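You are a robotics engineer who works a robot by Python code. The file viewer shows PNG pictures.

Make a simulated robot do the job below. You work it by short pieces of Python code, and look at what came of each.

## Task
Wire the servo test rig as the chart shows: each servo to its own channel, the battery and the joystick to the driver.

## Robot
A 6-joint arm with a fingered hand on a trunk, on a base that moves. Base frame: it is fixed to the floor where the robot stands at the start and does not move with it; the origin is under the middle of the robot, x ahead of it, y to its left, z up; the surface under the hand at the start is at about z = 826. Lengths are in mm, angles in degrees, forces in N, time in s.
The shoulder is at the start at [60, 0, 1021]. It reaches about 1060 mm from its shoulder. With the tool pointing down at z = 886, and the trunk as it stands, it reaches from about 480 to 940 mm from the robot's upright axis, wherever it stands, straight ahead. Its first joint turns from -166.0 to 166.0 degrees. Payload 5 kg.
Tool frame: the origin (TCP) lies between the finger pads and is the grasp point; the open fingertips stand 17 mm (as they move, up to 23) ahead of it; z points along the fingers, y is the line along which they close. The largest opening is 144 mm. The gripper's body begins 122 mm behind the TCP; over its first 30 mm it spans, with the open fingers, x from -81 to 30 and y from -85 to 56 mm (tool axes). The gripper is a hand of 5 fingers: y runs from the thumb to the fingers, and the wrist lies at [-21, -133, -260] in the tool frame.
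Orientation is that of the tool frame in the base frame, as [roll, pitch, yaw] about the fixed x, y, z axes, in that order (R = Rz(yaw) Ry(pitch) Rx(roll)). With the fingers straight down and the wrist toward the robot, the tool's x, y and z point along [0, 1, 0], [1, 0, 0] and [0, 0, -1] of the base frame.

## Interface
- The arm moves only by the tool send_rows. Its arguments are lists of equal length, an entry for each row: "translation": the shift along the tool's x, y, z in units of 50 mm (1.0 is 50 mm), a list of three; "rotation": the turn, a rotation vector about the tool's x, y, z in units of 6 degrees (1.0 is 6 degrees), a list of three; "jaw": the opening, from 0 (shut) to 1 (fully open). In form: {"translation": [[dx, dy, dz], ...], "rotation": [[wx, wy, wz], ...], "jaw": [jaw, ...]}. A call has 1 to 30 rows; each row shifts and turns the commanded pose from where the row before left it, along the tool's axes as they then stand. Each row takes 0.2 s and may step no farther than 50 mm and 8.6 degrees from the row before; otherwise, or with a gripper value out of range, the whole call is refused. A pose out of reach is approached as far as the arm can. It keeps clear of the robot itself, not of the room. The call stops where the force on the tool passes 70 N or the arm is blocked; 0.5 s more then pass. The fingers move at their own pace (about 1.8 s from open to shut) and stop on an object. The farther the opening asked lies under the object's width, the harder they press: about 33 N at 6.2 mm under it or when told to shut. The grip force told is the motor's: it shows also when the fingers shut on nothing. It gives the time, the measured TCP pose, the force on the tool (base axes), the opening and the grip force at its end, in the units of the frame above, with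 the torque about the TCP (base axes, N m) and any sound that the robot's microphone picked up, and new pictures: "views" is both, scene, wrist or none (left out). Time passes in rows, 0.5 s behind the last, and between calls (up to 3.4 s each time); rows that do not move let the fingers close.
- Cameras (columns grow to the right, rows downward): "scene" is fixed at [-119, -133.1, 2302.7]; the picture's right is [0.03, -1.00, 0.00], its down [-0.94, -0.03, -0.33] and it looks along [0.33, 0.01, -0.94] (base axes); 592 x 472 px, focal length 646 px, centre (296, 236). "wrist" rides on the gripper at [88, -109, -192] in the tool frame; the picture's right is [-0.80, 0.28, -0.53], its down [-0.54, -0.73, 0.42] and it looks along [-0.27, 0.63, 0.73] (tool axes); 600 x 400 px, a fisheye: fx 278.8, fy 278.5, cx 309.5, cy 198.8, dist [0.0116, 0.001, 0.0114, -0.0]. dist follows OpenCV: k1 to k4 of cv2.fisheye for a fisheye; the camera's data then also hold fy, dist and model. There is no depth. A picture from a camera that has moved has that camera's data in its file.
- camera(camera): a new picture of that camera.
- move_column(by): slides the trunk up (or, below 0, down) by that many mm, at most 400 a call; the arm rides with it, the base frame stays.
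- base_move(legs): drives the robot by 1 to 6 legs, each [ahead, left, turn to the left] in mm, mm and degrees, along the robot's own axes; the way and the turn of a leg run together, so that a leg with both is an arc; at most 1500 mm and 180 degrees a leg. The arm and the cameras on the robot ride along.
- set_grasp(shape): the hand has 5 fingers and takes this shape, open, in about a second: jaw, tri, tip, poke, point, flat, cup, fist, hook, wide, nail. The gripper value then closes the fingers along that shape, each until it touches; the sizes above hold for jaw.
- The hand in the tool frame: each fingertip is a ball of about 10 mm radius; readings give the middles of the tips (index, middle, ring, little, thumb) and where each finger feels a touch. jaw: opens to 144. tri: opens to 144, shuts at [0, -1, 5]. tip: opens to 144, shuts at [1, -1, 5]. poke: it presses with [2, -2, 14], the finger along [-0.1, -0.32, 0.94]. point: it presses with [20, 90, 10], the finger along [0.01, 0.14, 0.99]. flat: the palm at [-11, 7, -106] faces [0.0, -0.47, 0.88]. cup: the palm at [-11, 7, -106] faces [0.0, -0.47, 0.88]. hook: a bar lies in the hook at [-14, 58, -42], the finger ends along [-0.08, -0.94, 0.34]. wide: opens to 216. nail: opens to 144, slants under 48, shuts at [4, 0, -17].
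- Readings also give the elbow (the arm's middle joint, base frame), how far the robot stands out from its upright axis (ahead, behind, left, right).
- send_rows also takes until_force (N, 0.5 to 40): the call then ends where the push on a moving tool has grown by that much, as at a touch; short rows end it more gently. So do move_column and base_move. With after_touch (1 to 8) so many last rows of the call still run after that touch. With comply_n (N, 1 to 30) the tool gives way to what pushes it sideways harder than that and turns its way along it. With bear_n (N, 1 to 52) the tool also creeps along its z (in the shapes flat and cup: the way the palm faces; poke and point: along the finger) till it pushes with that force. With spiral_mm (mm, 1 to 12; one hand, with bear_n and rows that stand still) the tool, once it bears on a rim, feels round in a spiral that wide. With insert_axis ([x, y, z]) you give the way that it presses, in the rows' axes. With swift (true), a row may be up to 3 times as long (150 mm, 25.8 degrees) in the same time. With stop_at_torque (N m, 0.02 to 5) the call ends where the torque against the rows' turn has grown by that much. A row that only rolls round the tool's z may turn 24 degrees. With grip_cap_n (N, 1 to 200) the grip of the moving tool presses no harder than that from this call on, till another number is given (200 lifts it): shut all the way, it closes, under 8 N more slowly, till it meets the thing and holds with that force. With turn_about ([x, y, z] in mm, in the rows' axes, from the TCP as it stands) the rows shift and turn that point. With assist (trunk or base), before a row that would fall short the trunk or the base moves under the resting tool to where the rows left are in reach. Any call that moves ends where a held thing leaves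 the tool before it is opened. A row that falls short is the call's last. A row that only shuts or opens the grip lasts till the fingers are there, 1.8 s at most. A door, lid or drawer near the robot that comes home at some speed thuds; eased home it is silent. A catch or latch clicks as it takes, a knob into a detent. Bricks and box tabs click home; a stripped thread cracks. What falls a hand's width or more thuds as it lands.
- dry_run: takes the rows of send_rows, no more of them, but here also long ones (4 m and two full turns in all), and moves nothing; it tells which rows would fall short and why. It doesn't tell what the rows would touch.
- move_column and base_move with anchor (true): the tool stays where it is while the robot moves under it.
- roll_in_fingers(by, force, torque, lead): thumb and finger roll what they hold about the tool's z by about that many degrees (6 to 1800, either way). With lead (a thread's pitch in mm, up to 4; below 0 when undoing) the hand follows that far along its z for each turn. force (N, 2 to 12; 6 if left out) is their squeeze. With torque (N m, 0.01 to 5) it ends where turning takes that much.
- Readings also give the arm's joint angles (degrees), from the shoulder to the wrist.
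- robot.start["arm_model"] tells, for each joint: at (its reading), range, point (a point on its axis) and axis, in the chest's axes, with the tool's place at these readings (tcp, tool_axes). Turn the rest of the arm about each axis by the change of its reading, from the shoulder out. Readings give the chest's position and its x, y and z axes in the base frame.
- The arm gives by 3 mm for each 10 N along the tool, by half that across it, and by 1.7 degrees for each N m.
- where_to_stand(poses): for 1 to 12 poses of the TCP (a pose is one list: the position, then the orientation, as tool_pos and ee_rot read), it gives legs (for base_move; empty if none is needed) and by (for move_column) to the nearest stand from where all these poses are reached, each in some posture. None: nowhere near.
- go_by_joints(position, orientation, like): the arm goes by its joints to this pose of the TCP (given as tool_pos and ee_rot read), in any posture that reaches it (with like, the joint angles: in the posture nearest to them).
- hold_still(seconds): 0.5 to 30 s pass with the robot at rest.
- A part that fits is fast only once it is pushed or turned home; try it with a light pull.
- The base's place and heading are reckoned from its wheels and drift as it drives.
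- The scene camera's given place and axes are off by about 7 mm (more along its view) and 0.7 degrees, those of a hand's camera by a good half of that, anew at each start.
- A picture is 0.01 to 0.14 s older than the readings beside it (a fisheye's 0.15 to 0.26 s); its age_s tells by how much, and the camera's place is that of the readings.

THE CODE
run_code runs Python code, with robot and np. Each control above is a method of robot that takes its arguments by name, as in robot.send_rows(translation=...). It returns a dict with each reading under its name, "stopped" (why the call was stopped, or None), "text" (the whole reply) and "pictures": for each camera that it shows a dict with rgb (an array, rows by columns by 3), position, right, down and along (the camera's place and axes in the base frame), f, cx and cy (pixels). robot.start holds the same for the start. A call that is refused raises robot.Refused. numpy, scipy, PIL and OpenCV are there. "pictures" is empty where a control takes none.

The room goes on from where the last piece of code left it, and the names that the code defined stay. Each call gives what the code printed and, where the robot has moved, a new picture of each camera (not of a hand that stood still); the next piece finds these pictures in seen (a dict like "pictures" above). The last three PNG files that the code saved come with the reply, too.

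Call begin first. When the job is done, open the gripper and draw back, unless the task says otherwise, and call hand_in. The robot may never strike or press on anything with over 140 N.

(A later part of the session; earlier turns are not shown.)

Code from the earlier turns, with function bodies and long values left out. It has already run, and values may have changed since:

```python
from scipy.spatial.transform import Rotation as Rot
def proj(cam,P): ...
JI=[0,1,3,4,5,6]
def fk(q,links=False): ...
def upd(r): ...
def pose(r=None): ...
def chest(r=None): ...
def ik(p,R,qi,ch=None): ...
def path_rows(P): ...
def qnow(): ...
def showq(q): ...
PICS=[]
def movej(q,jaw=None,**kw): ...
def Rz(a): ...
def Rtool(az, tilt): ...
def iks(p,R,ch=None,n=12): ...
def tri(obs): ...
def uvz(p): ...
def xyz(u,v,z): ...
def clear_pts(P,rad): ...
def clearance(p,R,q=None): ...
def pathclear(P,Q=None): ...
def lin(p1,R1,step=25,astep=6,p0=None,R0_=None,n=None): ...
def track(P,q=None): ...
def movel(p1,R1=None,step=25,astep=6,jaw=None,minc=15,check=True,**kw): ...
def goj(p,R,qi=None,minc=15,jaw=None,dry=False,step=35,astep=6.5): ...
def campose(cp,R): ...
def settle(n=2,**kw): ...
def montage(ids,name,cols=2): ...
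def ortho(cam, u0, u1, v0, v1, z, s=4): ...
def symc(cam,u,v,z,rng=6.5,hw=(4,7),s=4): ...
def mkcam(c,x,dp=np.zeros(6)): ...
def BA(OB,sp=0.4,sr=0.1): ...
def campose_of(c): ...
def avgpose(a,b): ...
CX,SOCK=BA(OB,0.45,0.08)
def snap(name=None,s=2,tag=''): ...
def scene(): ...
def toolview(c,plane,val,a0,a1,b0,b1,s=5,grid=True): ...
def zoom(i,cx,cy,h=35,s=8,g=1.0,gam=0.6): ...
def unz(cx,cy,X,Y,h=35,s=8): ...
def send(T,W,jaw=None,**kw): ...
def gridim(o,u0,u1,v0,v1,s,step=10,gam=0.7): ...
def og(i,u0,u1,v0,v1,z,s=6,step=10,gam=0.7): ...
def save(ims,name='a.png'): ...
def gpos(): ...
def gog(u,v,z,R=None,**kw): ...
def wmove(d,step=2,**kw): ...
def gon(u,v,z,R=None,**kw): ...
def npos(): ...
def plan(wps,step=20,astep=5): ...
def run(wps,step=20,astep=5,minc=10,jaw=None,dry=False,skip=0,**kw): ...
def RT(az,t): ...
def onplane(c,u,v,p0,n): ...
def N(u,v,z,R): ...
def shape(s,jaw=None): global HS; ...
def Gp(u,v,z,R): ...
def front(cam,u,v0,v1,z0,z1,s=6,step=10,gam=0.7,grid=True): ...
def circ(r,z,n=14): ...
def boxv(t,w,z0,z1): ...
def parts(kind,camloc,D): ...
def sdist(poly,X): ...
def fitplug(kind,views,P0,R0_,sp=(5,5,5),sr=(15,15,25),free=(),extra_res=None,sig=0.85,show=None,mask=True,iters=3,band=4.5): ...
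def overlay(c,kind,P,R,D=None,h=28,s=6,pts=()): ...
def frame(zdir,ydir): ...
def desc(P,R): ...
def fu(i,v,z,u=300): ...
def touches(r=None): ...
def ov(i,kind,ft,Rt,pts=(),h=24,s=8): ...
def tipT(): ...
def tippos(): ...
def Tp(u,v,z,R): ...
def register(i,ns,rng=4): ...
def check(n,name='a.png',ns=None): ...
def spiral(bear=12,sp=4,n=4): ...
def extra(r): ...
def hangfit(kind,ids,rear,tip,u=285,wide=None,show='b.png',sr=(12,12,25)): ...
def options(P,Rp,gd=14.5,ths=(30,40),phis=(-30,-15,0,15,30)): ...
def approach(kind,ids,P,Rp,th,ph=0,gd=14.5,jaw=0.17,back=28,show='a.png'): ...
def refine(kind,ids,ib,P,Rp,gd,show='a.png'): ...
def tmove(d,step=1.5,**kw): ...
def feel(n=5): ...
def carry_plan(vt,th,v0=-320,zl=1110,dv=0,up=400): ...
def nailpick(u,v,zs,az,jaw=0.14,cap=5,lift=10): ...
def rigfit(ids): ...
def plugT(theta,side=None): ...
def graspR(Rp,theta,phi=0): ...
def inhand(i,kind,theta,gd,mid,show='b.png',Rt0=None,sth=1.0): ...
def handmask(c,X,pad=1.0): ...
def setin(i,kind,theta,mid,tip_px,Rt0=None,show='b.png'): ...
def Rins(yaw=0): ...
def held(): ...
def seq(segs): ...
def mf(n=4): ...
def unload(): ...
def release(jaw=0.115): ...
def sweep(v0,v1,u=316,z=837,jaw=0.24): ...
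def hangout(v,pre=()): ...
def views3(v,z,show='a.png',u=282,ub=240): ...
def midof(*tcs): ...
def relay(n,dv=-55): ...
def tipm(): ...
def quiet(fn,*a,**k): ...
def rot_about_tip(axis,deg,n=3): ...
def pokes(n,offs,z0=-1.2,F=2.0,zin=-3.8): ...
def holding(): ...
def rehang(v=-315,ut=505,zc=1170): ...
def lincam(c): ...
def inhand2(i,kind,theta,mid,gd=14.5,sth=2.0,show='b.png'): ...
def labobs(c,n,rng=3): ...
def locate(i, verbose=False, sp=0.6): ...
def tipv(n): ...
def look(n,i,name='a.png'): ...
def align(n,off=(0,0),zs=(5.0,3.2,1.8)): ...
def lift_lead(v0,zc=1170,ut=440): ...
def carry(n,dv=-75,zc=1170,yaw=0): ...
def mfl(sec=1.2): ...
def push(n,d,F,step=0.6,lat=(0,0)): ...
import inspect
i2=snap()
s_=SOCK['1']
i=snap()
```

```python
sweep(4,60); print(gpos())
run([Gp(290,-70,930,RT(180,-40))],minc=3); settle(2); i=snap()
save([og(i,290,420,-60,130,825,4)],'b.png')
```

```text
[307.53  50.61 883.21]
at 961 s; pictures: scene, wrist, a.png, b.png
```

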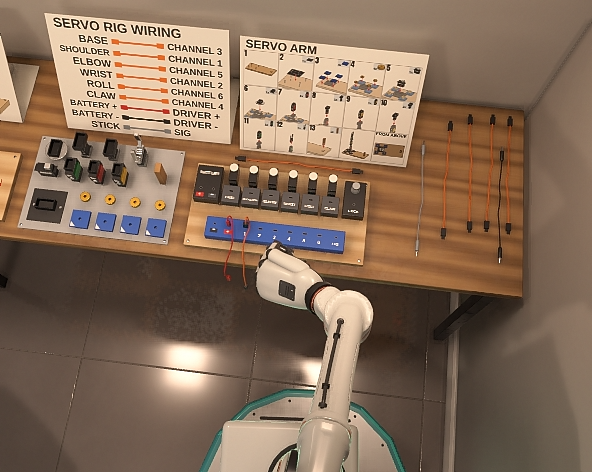

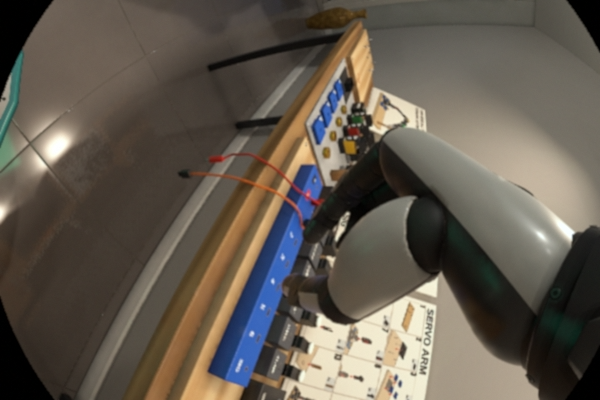

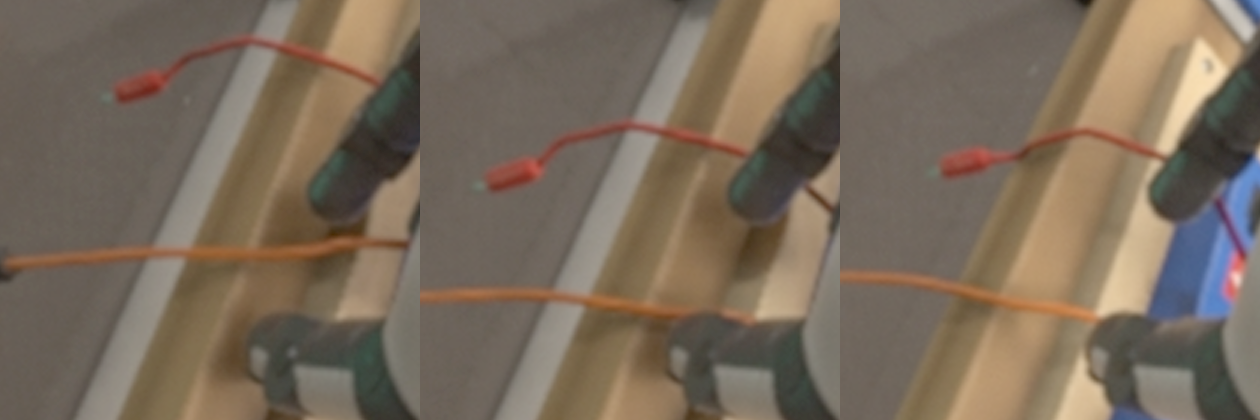

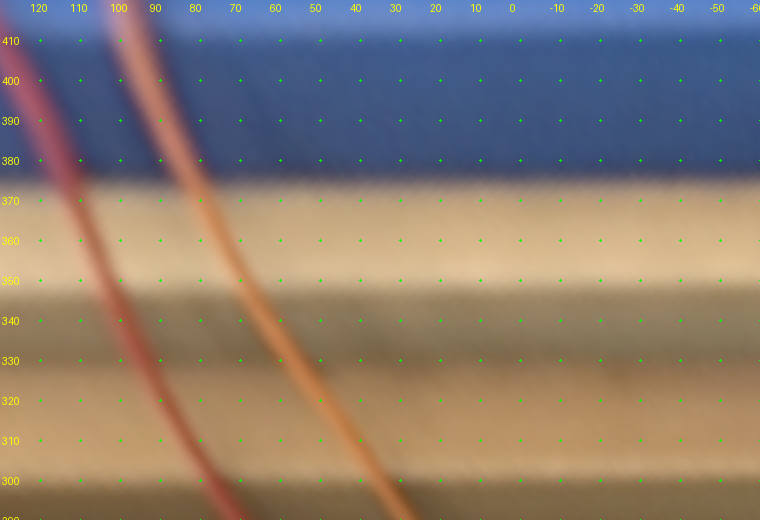

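```python
run([Gp(270,-200,950,RT(180,-30))],minc=3); shape('nail',0.15)
print(qnow().round())
for nm,(u,v) in dict(o2=(450,-428),o3=(475,-490),o4=(475,-537),blk=(420,-565),o5=(485,-590)).items():
    for az in (180,160,140,120,90,60,40,20,0):
        p,R=N(u,v,824,RT(az,0)); 
        q0=qnow().copy()
        q,e=ik(p,R,q0); cl=clearance(p,R,q)
        print(nm,az,q[JI].round(),'e %.0f'%e,cl['rwall'])
```

```text
[  34.   -8.    0.  131. -106.  -76.   46.]
o2 180 [ 113.   74.   52.  -68.  -21. -156.] e 0 (14, 18)
o2 160 [ 115.   64.   71.  -51.  -44. -135.] e 0 (14, 18)
o2 140 [ 116.   55.   86.  -38.  -65. -118.] e 0 (29, 18)
o2 120 [ 116.   48.   99.  -27.  -84. -101.] e 0 (59, 18)
o2 90 [ 112.   40.  113.  -17. -112.  -70.] e 0 (122, 18)
o2 60 [ 106.   36.  119.  -81. -127.   28.] e 0 (120, 16)
o2 40 [ 101.   37.  117. -117. -113.   76.] e 0 (126, 14)
o2 20 [  96.   40.  112. -122.  -95.   90.] e 0 (139, 3)
o2 0 [  94.   46.  103. -122.  -76.   97.] e 0 (134, 3)
o3 180 [ 116.   88.   25.  -75.   -9. -160.] e 20 (-48, 18)
o3 160 [ 118.   83.   37.  -62.  -24. -138.] e 0 (-48, 18)
o3 140 [ 119.   66.   66.  -44.  -54. -118.] e 0 (-33, 18)
o3 120 [ 119.   57.   83.  -33.  -76. -100.] e 0 (-3, 18)
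o3 90 [ 116.   47.  100.  -24. -105.  -68.] e 0 (61, 18)
o3 60 [ 110.   43.  108.  -66. -123.    8.] e 0 (58, 14)
o3 40 [ 106.   43.  107. -107. -113.   62.] e 0 (64, 14)
o3 20 [ 101.   46.  102. -118.  -95.   81.] e 0 (77, 3)
o3 0 [  99.   51.   93. -121.  -76.   90.] e 0 (72, 3)
o4 180 [ 119.   88.   25.  -74.  -12. -161.] e 36 (-95, 18)
o4 160 [ 121.   88.   25.  -64.  -21. -140.] e 15 (-95, 18)
o4 140 [ 122.   75.   51.  -50.  -45. -119.] e 0 (-80, 18)
o4 120 [ 122.   63.   73.  -37.  -70. -101.] e 0 (-50, 18)
o4 90 [ 120.   51.   93.  -28. -100.  -70.] e 0 (14, 18)
o4 60 [ 114.   46.  102.  -58. -120.   -4.] e 0 (11, 14)
o4 40 [ 110.   46.  102. -101. -114.   53.] e 0 (17, 14)
o4 20 [ 106.   49.   98. -115.  -97.   76.] e 0 (30, 3)
o4 0 [ 103.   54.   89. -120.  -77.   85.] e 0 (25, 3)
blk 180 [ 123.   88.   25.  -81.   -3. -170.] e 22 (-123, 18)
blk 160 [ 125.   89.   25.  -70.  -12. -147.] e 2 (-123, 18)
blk 140 [ 127.   68.   63.  -49.  -47. -125.] e 0 (-108, 18)
blk 120 [ 127.   58.   81.  -36.  -69. -107.] e 0 (-78, 18)
blk 90 [125.  48.  99. -24. -99. -79.] e 0 (-14, 18)
blk 60 [ 119.   42.  109.  -45. -122.  -20.] e 0 (-17, 14)
blk 40 [ 115.   41.  110.  -98. -119.   50.] e 0 (-11, 14)
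blk 20 [ 110.   43.  107. -117. -103.   78.] e 0 (2, 3)
blk 0 [ 107.   48.   99. -120.  -84.   88.] e 0 (-3, 3)
o5 180 [ 122.   88.   25.  -71.  -18. -160.] e 60 (-148, 18)
o5 160 [ 124.   88.   25.  -61.  -26. -139.] e 39 (-148, 18)
o5 140 [ 125.   89.   25.  -55.  -34. -119.] e 14 (-133, 18)
o5 120 [ 125.   73.   54.  -43.  -59. -100.] e 0 (-103, 18)
o5 90 [123.  58.  81. -33. -93. -70.] e 0 (-40, 18)
o5 60 [ 118.   52.   93.  -55. -115.  -12.] e 0 (-42, 14)
o5 40 [ 113.   51.   94.  -93. -112.   41.] e 0 (-36, 14)
o5 20 [ 109.   54.   89. -111.  -96.   68.] e 0 (-23, 3)
o5 0 [ 106.   59.   79. -118.  -76.   79.] e 0 (-28, 3)
at 967 s; pictures: scene, wrist
```

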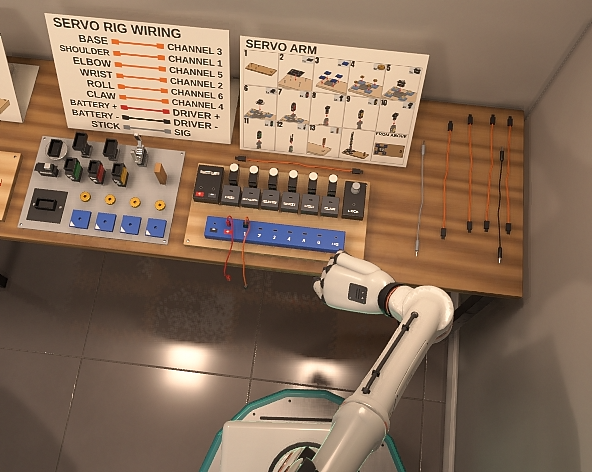

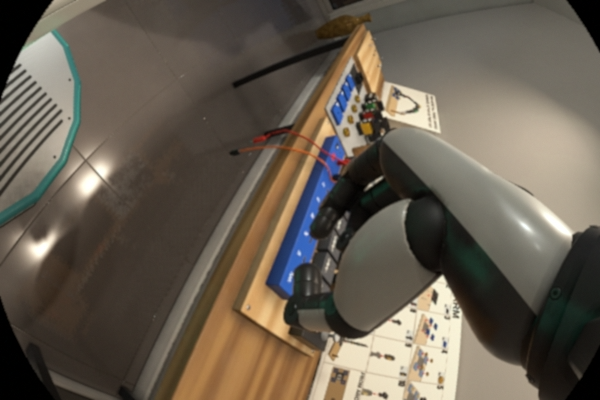

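```python
def drypath(wps,p0R0,q0,step=15,astep=5):
    P=[p0R0]
    from scipy.spatial.transform import Slerp
    for p,R in wps:
        pa,Ra=P[-1]; n=int(max(1,np.ceil(np.linalg.norm(p-pa)/step),np.ceil(np.degrees(Rot.from_matrix(R@Ra.T).magnitude())/astep)))
        sl=Slerp([0,1],Rot.from_matrix([Ra,R]))
        for k in range(1,n+1): P.append((pa+(p-pa)*k/n,sl(k/n).as_matrix()))
    Q,E=track(P,q0); print('E %.1f dq %.0f'%(E.max(),np.abs(np.diff(Q,axis=0)).max()),pathclear(P,Q)); print(Q[::max(1,len(Q)//6)][:,JI].round(),Q[-1][JI].round()); return P,Q
P,Q=drypath([N(400,-330,930,RT(180,0)),N(400,-330,930,RT(120,0)),N(400,-330,930,RT(60,0)),N(400,-330,930,RT(0,0)),N(450,-428,870,RT(0,0)),N(450,-428,824,RT(0,0))],pose(),qnow())
v=-320
P2,Q2=drypath([N(450,-428,835,RT(0,0)),N(350,v,838,RT(0,0)),N(325,v,838,RT(0,0)),N(293,v,835,RT(0,10)),N(279,v,815,RT(0,35)),N(279,v,784,RT(0,58))],P[-1],Q[-1])
```

```text
E 0.0 dq 15 {'table': (-7, 0, 63), 'rwall': (110, 18, 14), 'bwall': (267, 19, 59), 'chart': (144, 19, 63), 'rig': (77, 10, 13), 'kit': (361, 3, 0)}
[[ 110.    0.  144.  -27.  -64. -168.]
 [ 109.   35.  101.  -52.  -43. -151.]
 [ 111.   35.  104.  -40.  -62. -116.]
 [ 107.   20.  125.  -29. -104.  -62.]
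 [  94.   16.  129. -104. -108.   57.]
 [  85.   28.  113. -122.  -63.   93.]
 [  94.   43.  102. -121.  -73.   93.]] [  94.   46.  103. -122.  -76.   97.]
E 121.1 dq 10 {'table': (-7, 0, 0), 'rwall': (134, 3, 0), 'bwall': (267, 19, 0), 'chart': (144, 19, 0), 'rig': (79, 6, 7), 'kit': (339, 26, 22)}
[[  94.   46.  103. -122.  -76.   97.]
 [  91.   40.  111. -123.  -76.  100.]
 [  87.   33.  121. -123.  -76.  106.]
 [  84.   28.  129. -124.  -76.  111.]
 [  84.   17.  147. -133.  -91.  137.]
 [  83.   21.  147. -141.  -92.  156.]
 [  81.   25.  147. -150.  -91.  172.]] [  83.   24.  147. -148.  -94.  172.]
at 967 s; pictures: none, as the robot has not moved
```

```python
def RL(az,t,lean): return Rot.from_rotvec(-np.radians(lean)*xyz(1,0,0)/np.linalg.norm(xyz(1,0,0))).as_matrix()@RT(az,t)
R=RL(180,0,4); print(uvz(R[:,2]))
run([N(400,-370,900,RT(180,-8)),N(440,-415,875,R)],minc=15,jaw=0.15); settle(3); i=snap()
print(clearance(*pose(),qnow()),qnow().round())
save([og(i,410,500,-470,-390,825,8)],'a.png')
```

```text
[ 0.   -0.07 -1.  ]
{'table': (42, 0), 'rwall': (46, 18), 'bwall': (298, 18), 'chart': (139, 14), 'rig': (101, 3), 'kit': (370, 24)} [  36.   55.    0.   49. -114. -114.   95.]
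at 972 s; pictures: scene, wrist, a.png
```

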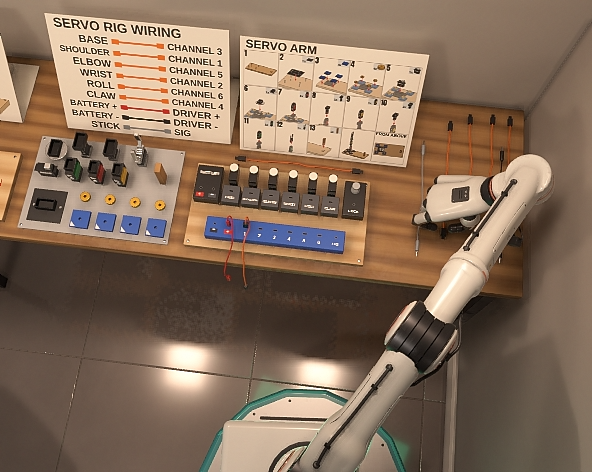

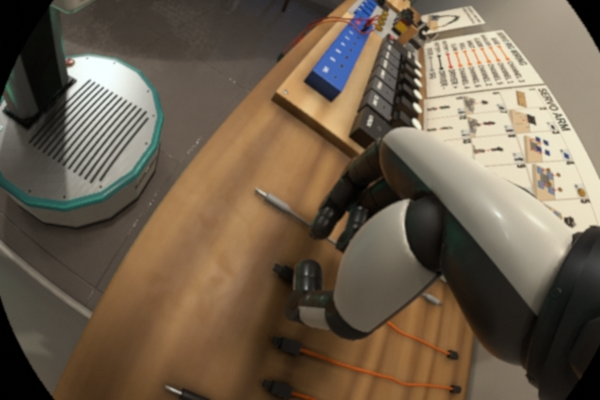

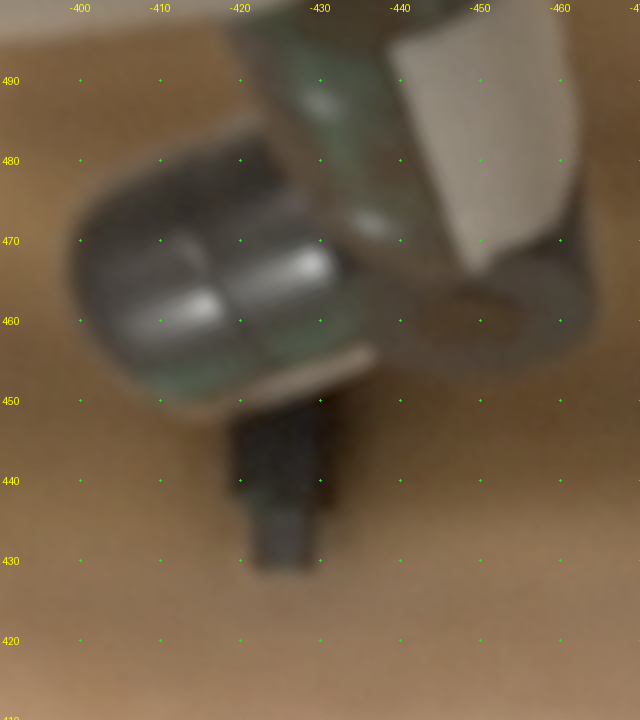

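```python
import types,builtins
def gnames(co):
    s=set(i.argval for i in __import__('dis').get_instructions(co) if i.opname=='LOAD_GLOBAL')
    for c in co.co_consts:
        if isinstance(c,types.CodeType): s|=gnames(c)
    return s
used={}
for k_,f_ in list(globals().items()):
    if inspect.isfunction(f_) and f_.__globals__ is globals():
        for n_ in gnames(f_.__code__):
            if n_ in globals() and not callable(globals()[n_]) and not inspect.ismodule(globals()[n_]): used.setdefault(n_,[]).append(k_)
print(used)
```

```text
{'TCP0': ['fk'], 'PT': ['fk'], 'q0': ['fk'], 'R0': ['fk'], 'AX': ['fk'], 'ST': ['upd', 'pose', 'chest', 'brief', 'jpath', 'qnow', 'snap', 'touches', 'held', 'pokes'], 'JI': ['ik', 'run', 'options', 'drypath'], 'RNG': ['ik'], 'robot': ['send', 'snap', 'scene', 'shape', 'feel', 'tipm', 'mfl'], 'JAW': ['send', 'shape'], 'CAMR': ['showq', 'mkcam', 'campose_of'], 'CAMP': ['showq', 'campose', 'mkcam', 'campose_of'], 'PICS': ['snap', 'montage', 'BA', 'zoom', 'og', 'front', 'fitplug', 'fu', 'inhand', 'ov', 'register', 'check', 'refine', 'setin', 'inhand2', 'locate', 'tipv', 'look'], 'CX': ['snap'], 'TV': ['uvz', 'xyz', 'ortho', 'front', 'hangfit'], 'TU': ['uvz', 'xyz', 'ortho', 'front'], 'UP': ['xyz', 'ortho', 'front', 'Rins'], 'ZT': ['clear_pts'], 'HS': ['clearance'], 'SOCK0': ['BA'], 'names': ['BA', 'check', 'rigfit'], 'STD': ['extra', '_extra'], 'G0': ['gpos', 'gog', 'Gp', 'options', 'approach', 'refine'], 'GN': ['gon', 'npos', 'N'], 'YAW': ['RT'], 'HS_tip': ['shape'], 'HS_nail': ['shape'], 'DIM': ['fitplug', 'overlay', 'tipT', 'hangfit', 'setin'], 'HOLD': ['inhand', 'tipT', 'check', 'setin', 'Rins', 'inhand2', 'look'], 'SOCK': ['register', 'check', 'rigfit', 'carry', 'relay', 'pokes', 'labobs', 'tipv', 'look'], 'ROUND': ['register'], 'RI':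 ['views3', 'rehang'], 'YP': ['plugT', 'inhand2'], 'ROWV': ['Rins'], 'R25': ['carry', 'rehang', 'lift_lead'], 'LAB': ['labobs', 'locate']}
at 972 s; pictures: none, as the robot has not moved
```

```python
q0=np.array(robot.start['arm_model']['at'],float)
c_,C_=chest(); a_,b_=fk(qnow()); print(C_@a_+c_-pose()[0])
PROT={k:globals()[k] for k in used if k not in ('HS',)}
def guard():
    bad=[k for k,v in PROT.items() if globals()[k] is not v]
    if bad: print('OVERWRITTEN',bad)
for nm,(u,v) in dict(o2=(450,-428),o3=(475,-490),o4=(475,-537),blk=(420,-565),o5=(485,-590)).items():
    for az in (180,140,90,40,0):
        p,R=N(u,v,824,RT(az,0)); 
        qi=qnow().copy()
        if az<60: qi[4]=130
        q,e=ik(p,R,qi); cl=clearance(p,R,q)
        print(nm,az,q[JI].round(),'e %.0f'%e,cl['rwall'])
```

```text
[-1.14 -2.31 -0.18]
o2 180 [  37.   65.   39. -109. -119.   96.] e 0 (14, 18)
o2 140 [  40.   46.   73. -117.  -75.   96.] e 0 (29, 18)
o2 90 [  36.   31.   99. -124.  -28.  116.] e 0 (122, 18)
o2 40 [ 24.  28. 104. 135. -27. -98.] e 0 (126, 14)
o2 0 [ 18.  37.  90. 151. -64. -57.] e 0 (134, 3)
o3 180 [  40.   80.   12. -101. -132.  107.] e 20 (-48, 18)
o3 140 [  43.   58.   53. -116.  -86.  104.] e 0 (-33, 18)
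o3 90 [  40.   38.   87. -128.  -35.  121.] e 0 (61, 18)
o3 40 [  29.   34.   94.  145.  -27. -112.] e 0 (64, 14)
o3 0 [ 23.  43.  79. 153. -64. -64.] e 0 (72, 3)
o4 180 [  43.   79.   12. -104. -128.  102.] e 36 (-95, 18)
o4 140 [  46.   66.   38. -114.  -95.  110.] e 0 (-80, 18)
o4 90 [  44.   43.   80. -128.  -40.  122.] e 0 (14, 18)
o4 40 [  34.   37.   89.  151.  -26. -122.] e 0 (17, 14)
o4 0 [ 27.  45.  75. 153. -63. -69.] e 0 (25, 3)
blk 180 [  47.   80.   12.  -99. -137.  105.] e 22 (-123, 18)
blk 140 [  51.   60.   49. -114.  -93.  102.] e 0 (-108, 18)
blk 90 [  49.   39.   86. -124.  -41.  114.] e 0 (-14, 18)
blk 40 [  39.   33.   97.  151.  -21. -128.] e 0 (-11, 14)
blk 0 [ 31.  39.  86. 148. -56. -70.] e 0 (-3, 3)
o5 180 [  46.   79.   12. -109. -122.   95.] e 59 (-148, 18)
o5 140 [  49.   80.   12. -109. -106.  119.] e 13 (-133, 18)
o5 90 [  47.   50.   68. -130.  -46.  126.] e 0 (-40, 18)
o5 40 [  37.   42.   80.  160.  -28. -133.] e 0 (-36, 14)
o5 0 [ 30.  50.  66. 155. -64. -75.] e 0 (-28, 3)
at 972 s; pictures: none, as the robot has not moved
```

```python
def nailpick(u,v,zs,az,jaw=0.14,cap=5,lift=10,lean=0):
    R=RL(az,0,lean)
    gon(u,v,zs+45,R,check=False,jaw=jaw); settle(2); gon(u,v,zs+24,R,check=False,step=8); settle(2); 
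    e=np.array([u,v,0])-npos(); e[2]=0
    if np.linalg.norm(e)>1.2: wmove(e*0.8); settle(2)
    wmove([0,0,-22],step=1.5,until_force=3); print('down',npos()); ia=snap()
    r=send([[0,0,0]]*6,[[0,0,0]]*6,0.0,grip_cap_n=cap,bear_n=3); ib=snap()
    wmove([0,0,lift],step=4); r=settle(2); ic=snap(); print('touch',touches(),'w',r['width'],'g',r['gripper_force'])
    save([zoom(i,312,250,40,4) for i in (ia,ib,ic)])
nailpick(447,-425.3,820,180,jaw=0.15,lift=6,lean=2.5)
```

```text
>> stopped in row 11: force
down [ 445.1  -425.22  831.69]
touch [[0.2, 5.3, -8.0], None, None, None, [0.9, -7.7, -8.4]] w 5.7 g 4.8
at 981 s; pictures: scene, wrist, a.png
```

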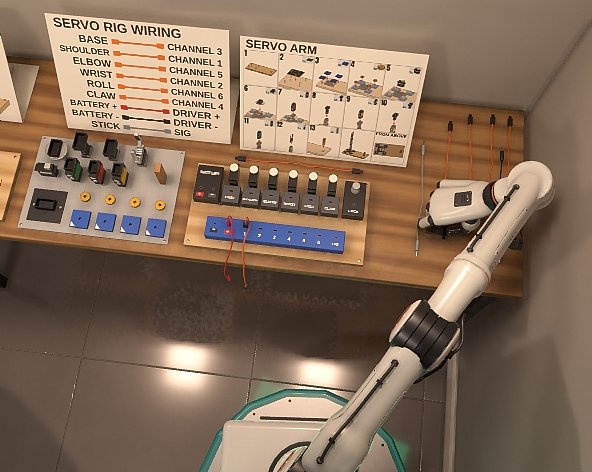

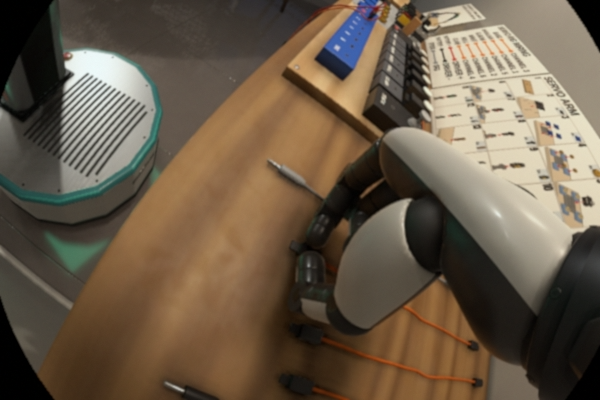

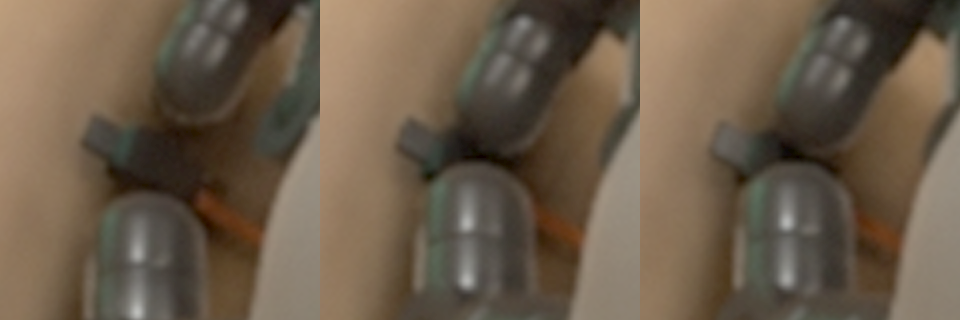

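```python
ia=hangout(-400,pre=[N(420,-412,840,RT(180,0))]); ids=views3(-400,778); print(ids); guard()
```

```text
[[0.5, 4.9, -7.9], None, None, None, [-2.2, -8.1, -7.2]]
[178, 179, 180]
at 1003 s; pictures: scene, wrist, a.png
```

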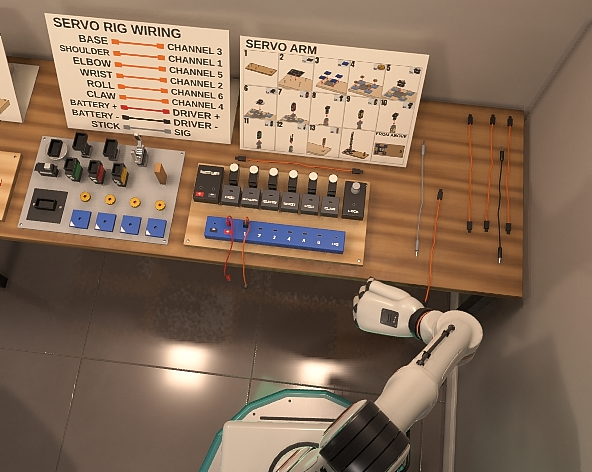

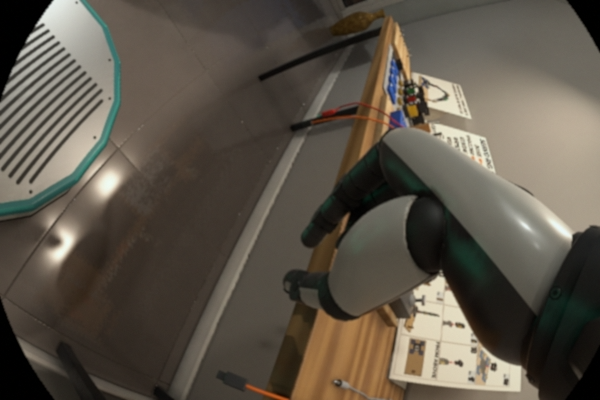

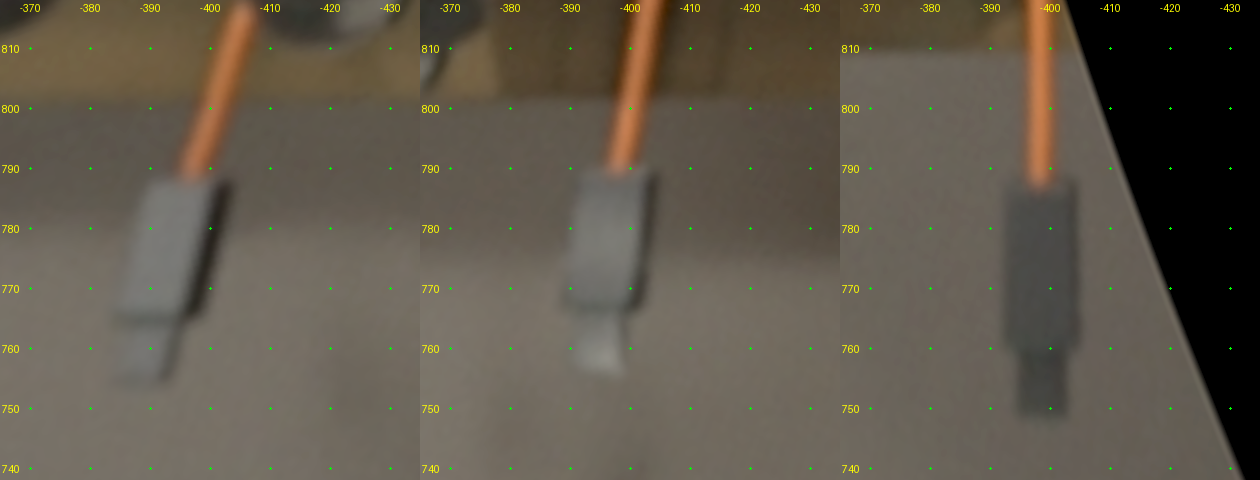

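```python
P,Rp=hangfit('flat',ids,[(-397,788),(-398,789.5),(-398.3,787)],[(-388.5,754.5),(-394.5,756),(-398.5,748.5)],u=282)
options(P,Rp,ths=(35,42),phis=(-10,0,10))
```

```text
rear [ 279.02 -398.5   790.05] [0.4, 0.9, 0.6] tip [ 265.25 -398.29  765.96] [0.4, 0.8, 0.4] len 27.743601487644636
front [ 269.56 -398.32  773.01] axis [-0.53  0.01 -0.84] wide [ 0.1   0.99 -0.05] err 5.2
35 -10 z [ 0.04  0.11 -0.99] q [  47.   39.   91. -117.  -98.   64.] e 0 0 (7, 10) (14, 18)
35 0 z [ 0.05  0.01 -1.  ] q [  47.   34.   98. -120.  -85.   64.] e 0 0 (-1, 10) (39, 18)
35 10 z [ 0.04 -0.09 -1.  ] q [  46.   28.  105. -123.  -73.   65.] e 0 0 (-9, 10) (68, 18)
42 -10 z [ 0.17  0.12 -0.98] q [  49.   37.   96. -114.  -94.   54.] e 0 0 (13, 10) (13, 18)
42 0 z [ 0.17  0.   -0.98] q [  49.   31.  104. -117.  -81.   53.] e 0 0 (5, 10) (42, 18)
42 10 z [ 0.16 -0.12 -0.98] q [  47.   25.  111. -119.  -68.   54.] e 0 0 (-3, 10) (75, 18)
at 1003 s; pictures: b.png
```

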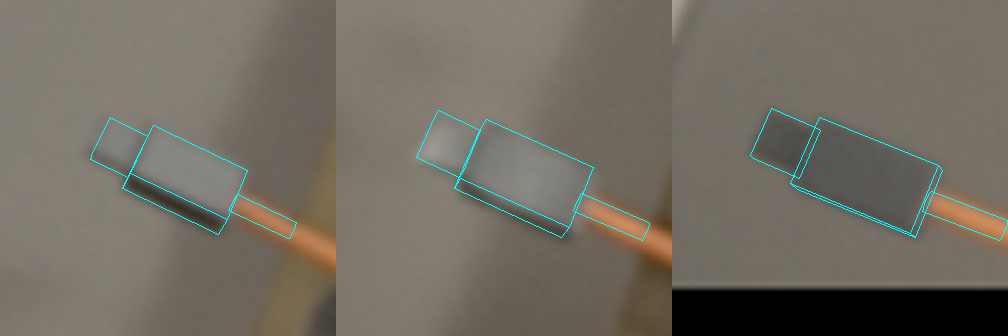

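```python
options(P,Rp,ths=(43,),phis=(-6,))
run([Gp(235,-380,850,RT(180,-20))],minc=5)
P,Rp,ft,Rt,off=approach('flat',ids,P,Rp,43,-6,jaw=0.18); print(mf(3),touches())
```

```text
43 -6 z [ 0.19  0.07 -0.98] q [  49.   34.  100. -115.  -88.   52.] e 0 0 (10, 10) (24, 18)
front [ 268.22 -398.56  774.26] axis [-0.57  0.   -0.82] wide [ 0.06  1.   -0.04] err 8.7
grip point off [0.06 0.8  0.13] axis [ 0.72 -0.12  0.68] wide [0.03 0.99 0.14] err 11.8
[0.01 0.28 0.05] None
at 1012 s; pictures: scene, wrist, a.png
```

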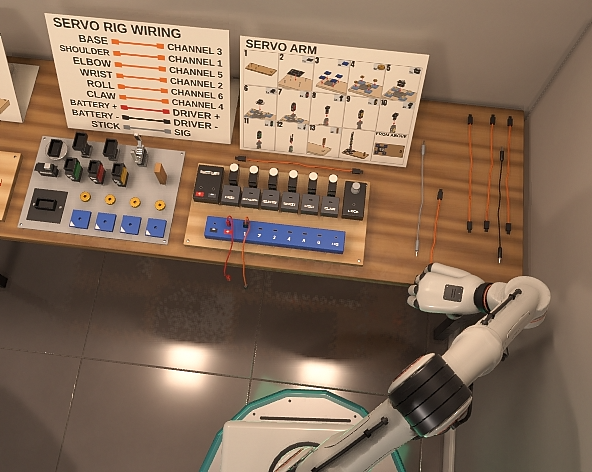

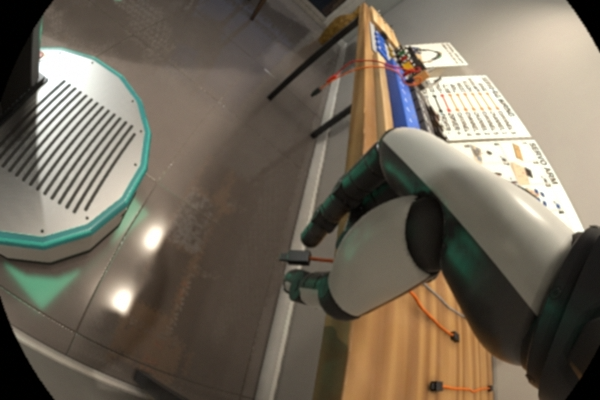

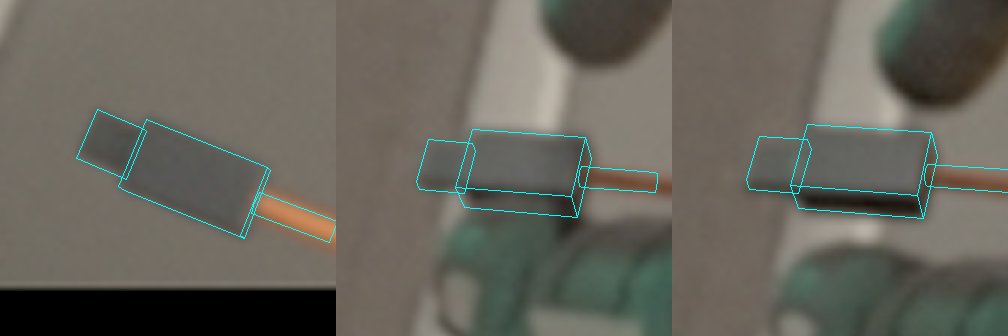

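```python
settle(3,jaw=0,grip_cap_n=7); tc=feel(); i=snap(); save([ov(i,'flat',ft,Rt,h=22,s=8)],'a.png'); print(held())
```

```text
touch [ 1.14  5.9   5.1   0.78 -5.88  4.88] tips [  0.2  13.9   5.9  -0.1 -15.    3.7] rel [ 0.94 -8.   -0.8   0.88  9.12  1.18] w 10.9 g 7.0
True
at 1016 s; pictures: scene, wrist, a.png
```

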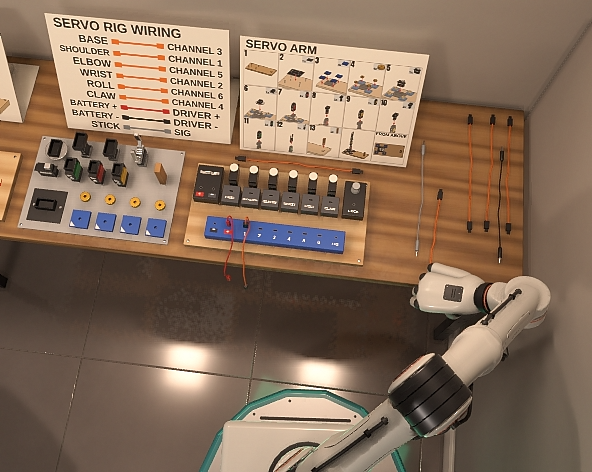

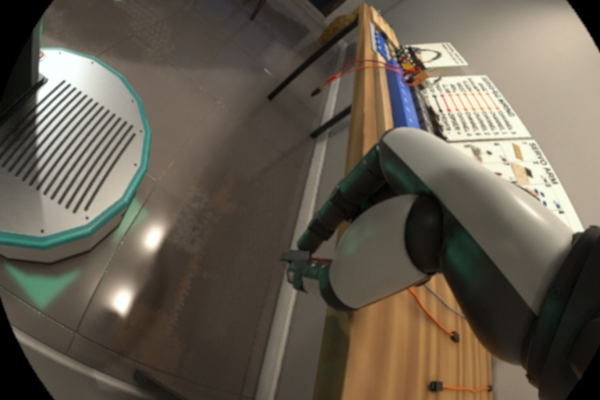

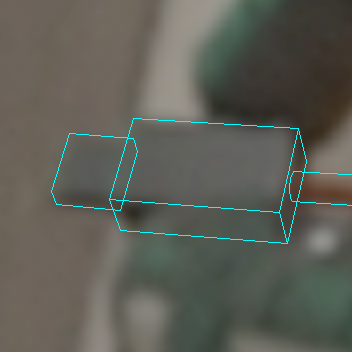

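```python
v0=-392
ok=seq([([Gp(268,-397,815,RT(180,-22)),Gp(275,v0,880,RT(180,-38))],dict(step=10,astep=3,minc=3))]); settle(2); tc2=feel(); i=snap()
inhand2(i,'flat',46,midof(tc,tc2))
```

```text
touch [ 0.86  5.94  4.88  0.92 -5.96  5.16] tips [  0.2  13.9   5.9  -0.1 -15.    3.7] rel [ 0.66 -7.96 -1.02  1.02  9.04  1.46] w 10.9 g 6.6
in hand: theta 47.5 side -5.6 gd 14.5 wide [0.05 0.99 0.09] tip [16.92 -2.26 19.97] err 15.0
at 1023 s; pictures: scene, wrist, b.png
```

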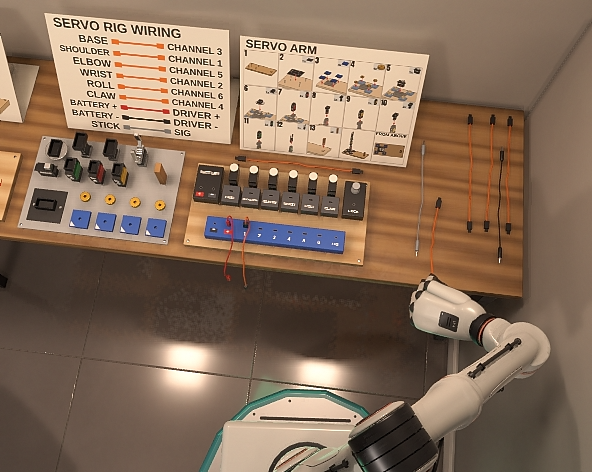

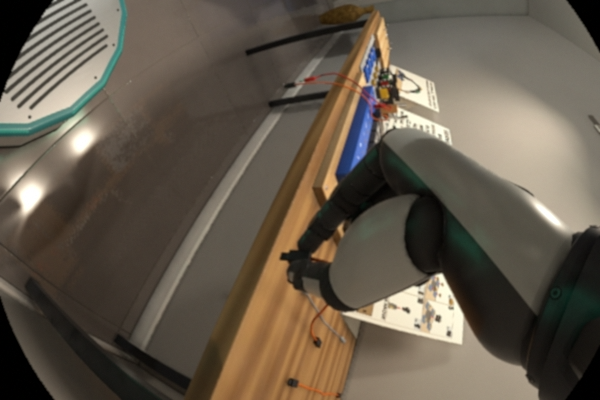

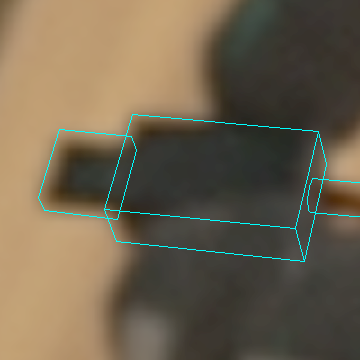

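```python
ok=lift_lead(v0,1170,440); print(ok,gpos())
if ok: ok=carry('2'); print(ok,touches()); t,i,k=tipv('2'); print(t,k); look('2',i)
```

```text
True [ 438.92 -390.5  1172.05]
True [[1.2, 6.4, 5.6], None, None, None, [0.5, -4.5, 3.9]]
[0.99 0.42 9.12] 6
at 1042 s; pictures: scene, wrist, a.png
```

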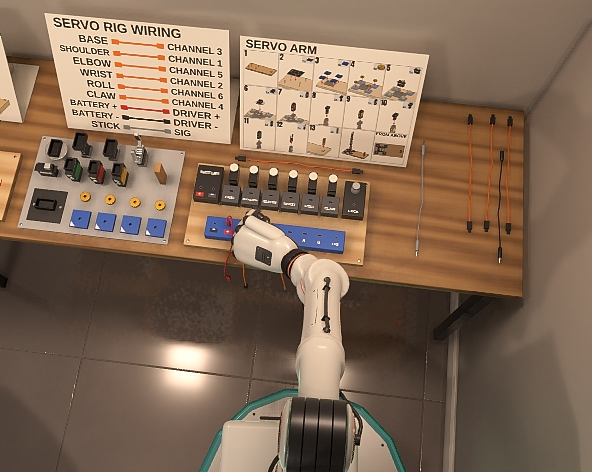

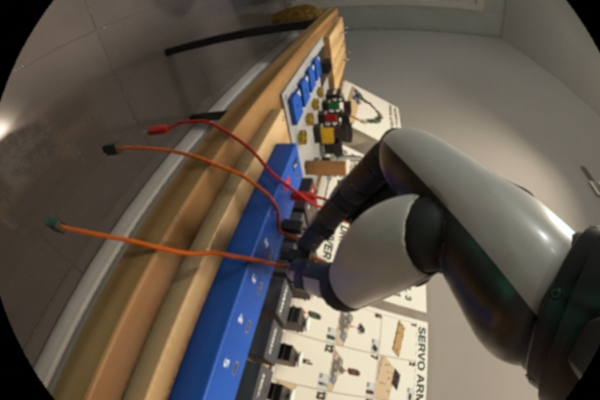

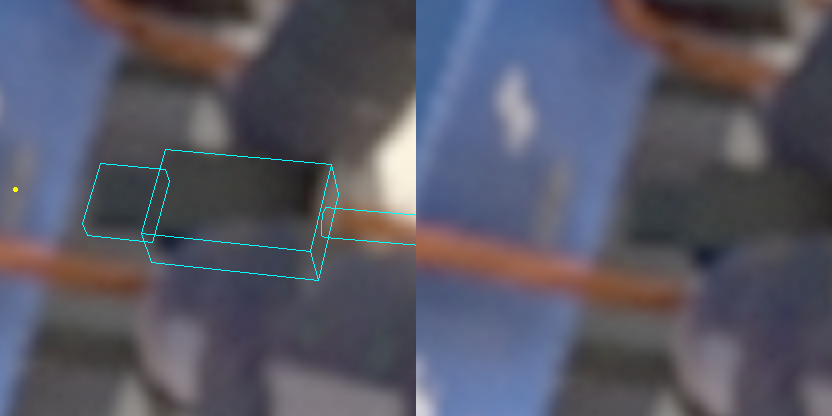

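```python
t,i=align('2'); look('2',i); print(mfl(0.8),touches())
```

```text
aligned [ 0.09 -1.04  1.52] 7
[-0.18 -0.11 -0.12] [[1.4, 6.7, 5.7], None, None, None, [1.2, -4.6, 4.0]]
at 1048 s; pictures: scene, wrist, a.png
```

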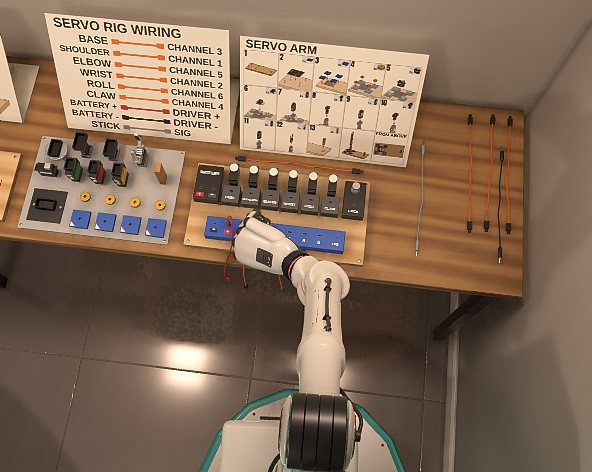

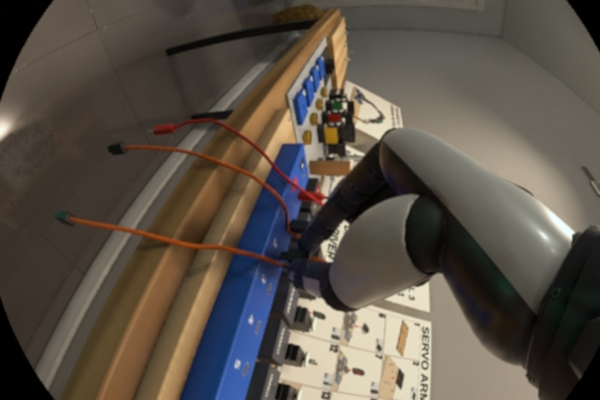

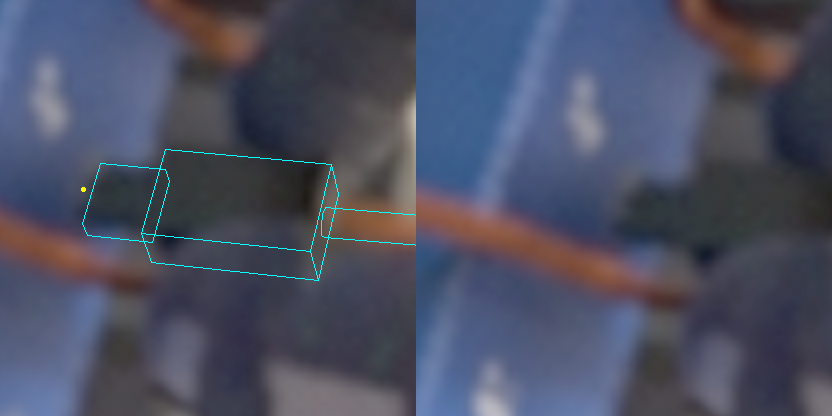

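```python
quiet(wmove,[0,0.9,-0.3],step=1); settle(2); t,i,k=tipv('2'); print(t,k)
t,f,i=push('2',7,2.5); look('2',i)
```

```text
[0.46 1.06 0.91] 7
push 7 2.5 -> [-0.58  0.32 -0.8 ] 6 F [-0.43 -0.2   2.45] stop [1.1, 6.6, 5.0] [0.6, -5.0, 3.8]
at 1053 s; pictures: scene, wrist, a.png
```

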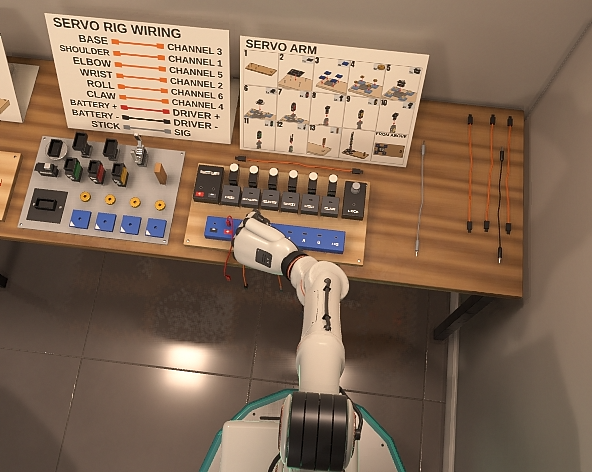

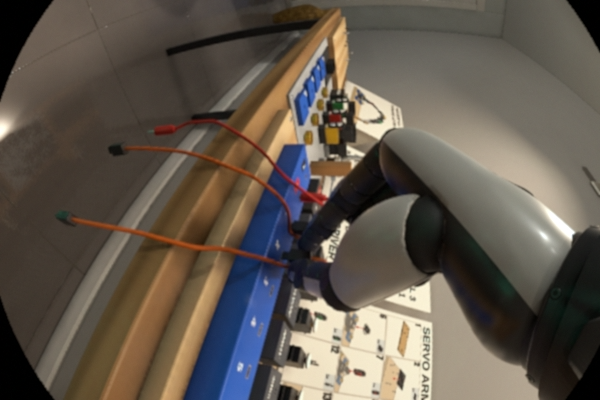

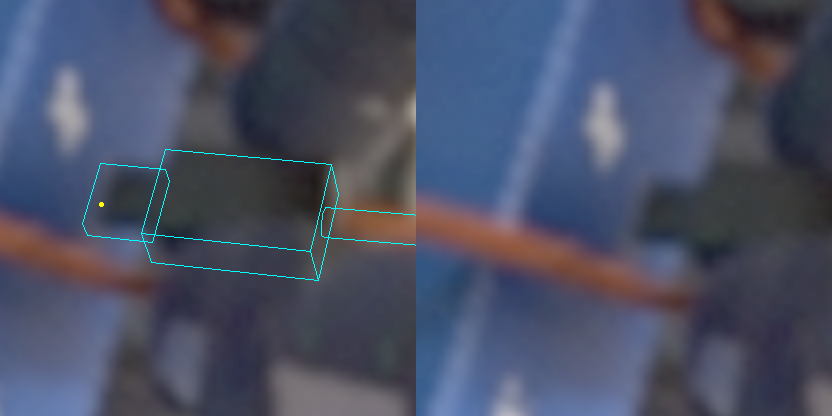

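```python
settle(2,jaw=0,grip_cap_n=11); t,f,i=push('2',10,11,step=1); look('2',i)
```

```text
push 10 11 -> [-0.09  0.23 -8.19] 6 F [-1.06  0.09  7.77] free [0.5, 6.9, 4.6] [-0.7, -4.4, 4.1]
at 1057 s; pictures: scene, wrist, a.png
```

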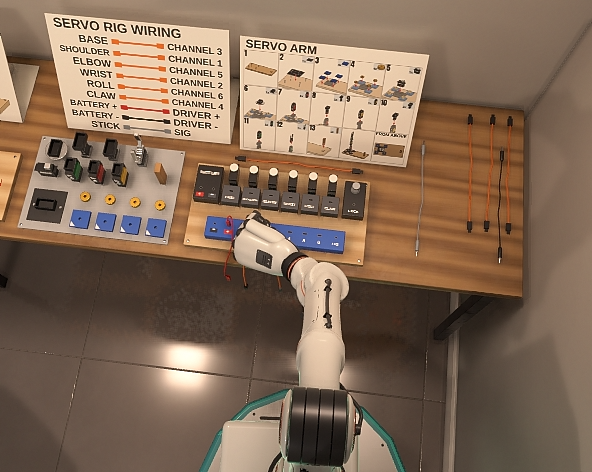

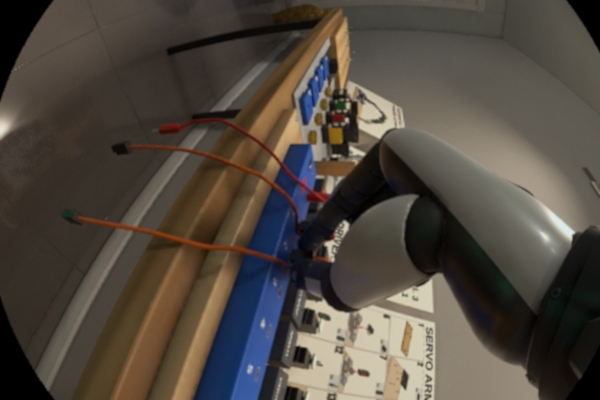

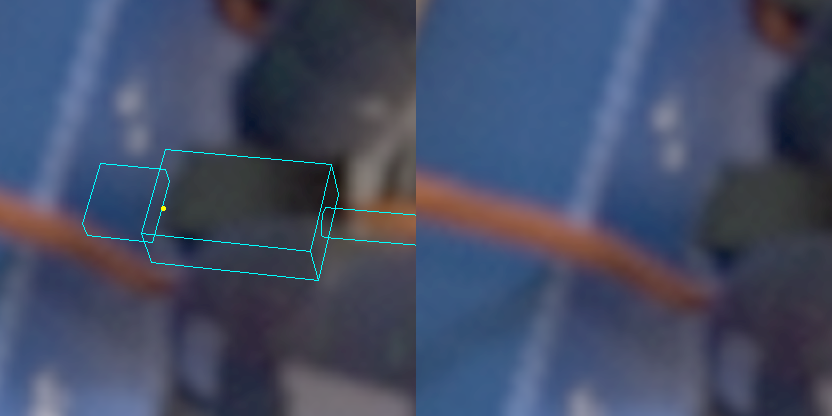

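```python
def pulltest(n,Fp=3.0):
    f=mfl(0.6); log=[]
    for k in range(14):
        quiet(wmove,[0,0,1.6 if f[2]>4 else 0.9],step=1); f=mfl(0.6); t,i,kk=tipv(n); log.append((round(float(t[2]),1),round(float(f[2]),1)))
        if f[2]<-Fp or (f[2]>-1 and len(log)>2 and t[2]>log[0][0]+4.5): break
    print('pull',log); return f[2]<-Fp,i
t,f,i=push('2',2.5,4,step=0.8)
ok,i=pulltest('2'); look('2',i)
if ok: push('2',6,8,step=1); release(); i=snap(); save([zoom(i,*np.round(proj(PICS[i],xyz(*SOCK['2'])+[0,0,8])).astype(int),40,6)],'b.png')
```

```text
push 2.5 4 -> [ 0.24  0.29 -9.03] 6 F [-1.82 -0.97 10.41] free [-0.6, 7.0, 3.9] [-0.5, -5.3, 4.6]
pull [(-9.7, 7.5), (-9.1, 3.9), (-9.0, 3.0), (-8.3, 0.7), (-7.9, 0.0), (-7.7, -2.6), (-7.3, -4.3)]
push 6 8 -> [ 1.48  1.08 -9.02] 6 F [-1.41 -1.75  2.94] stop [0.0, 7.2, 4.0] [-0.8, -4.6, 4.7]
at 1076 s; pictures: scene, wrist, a.png, b.png
```

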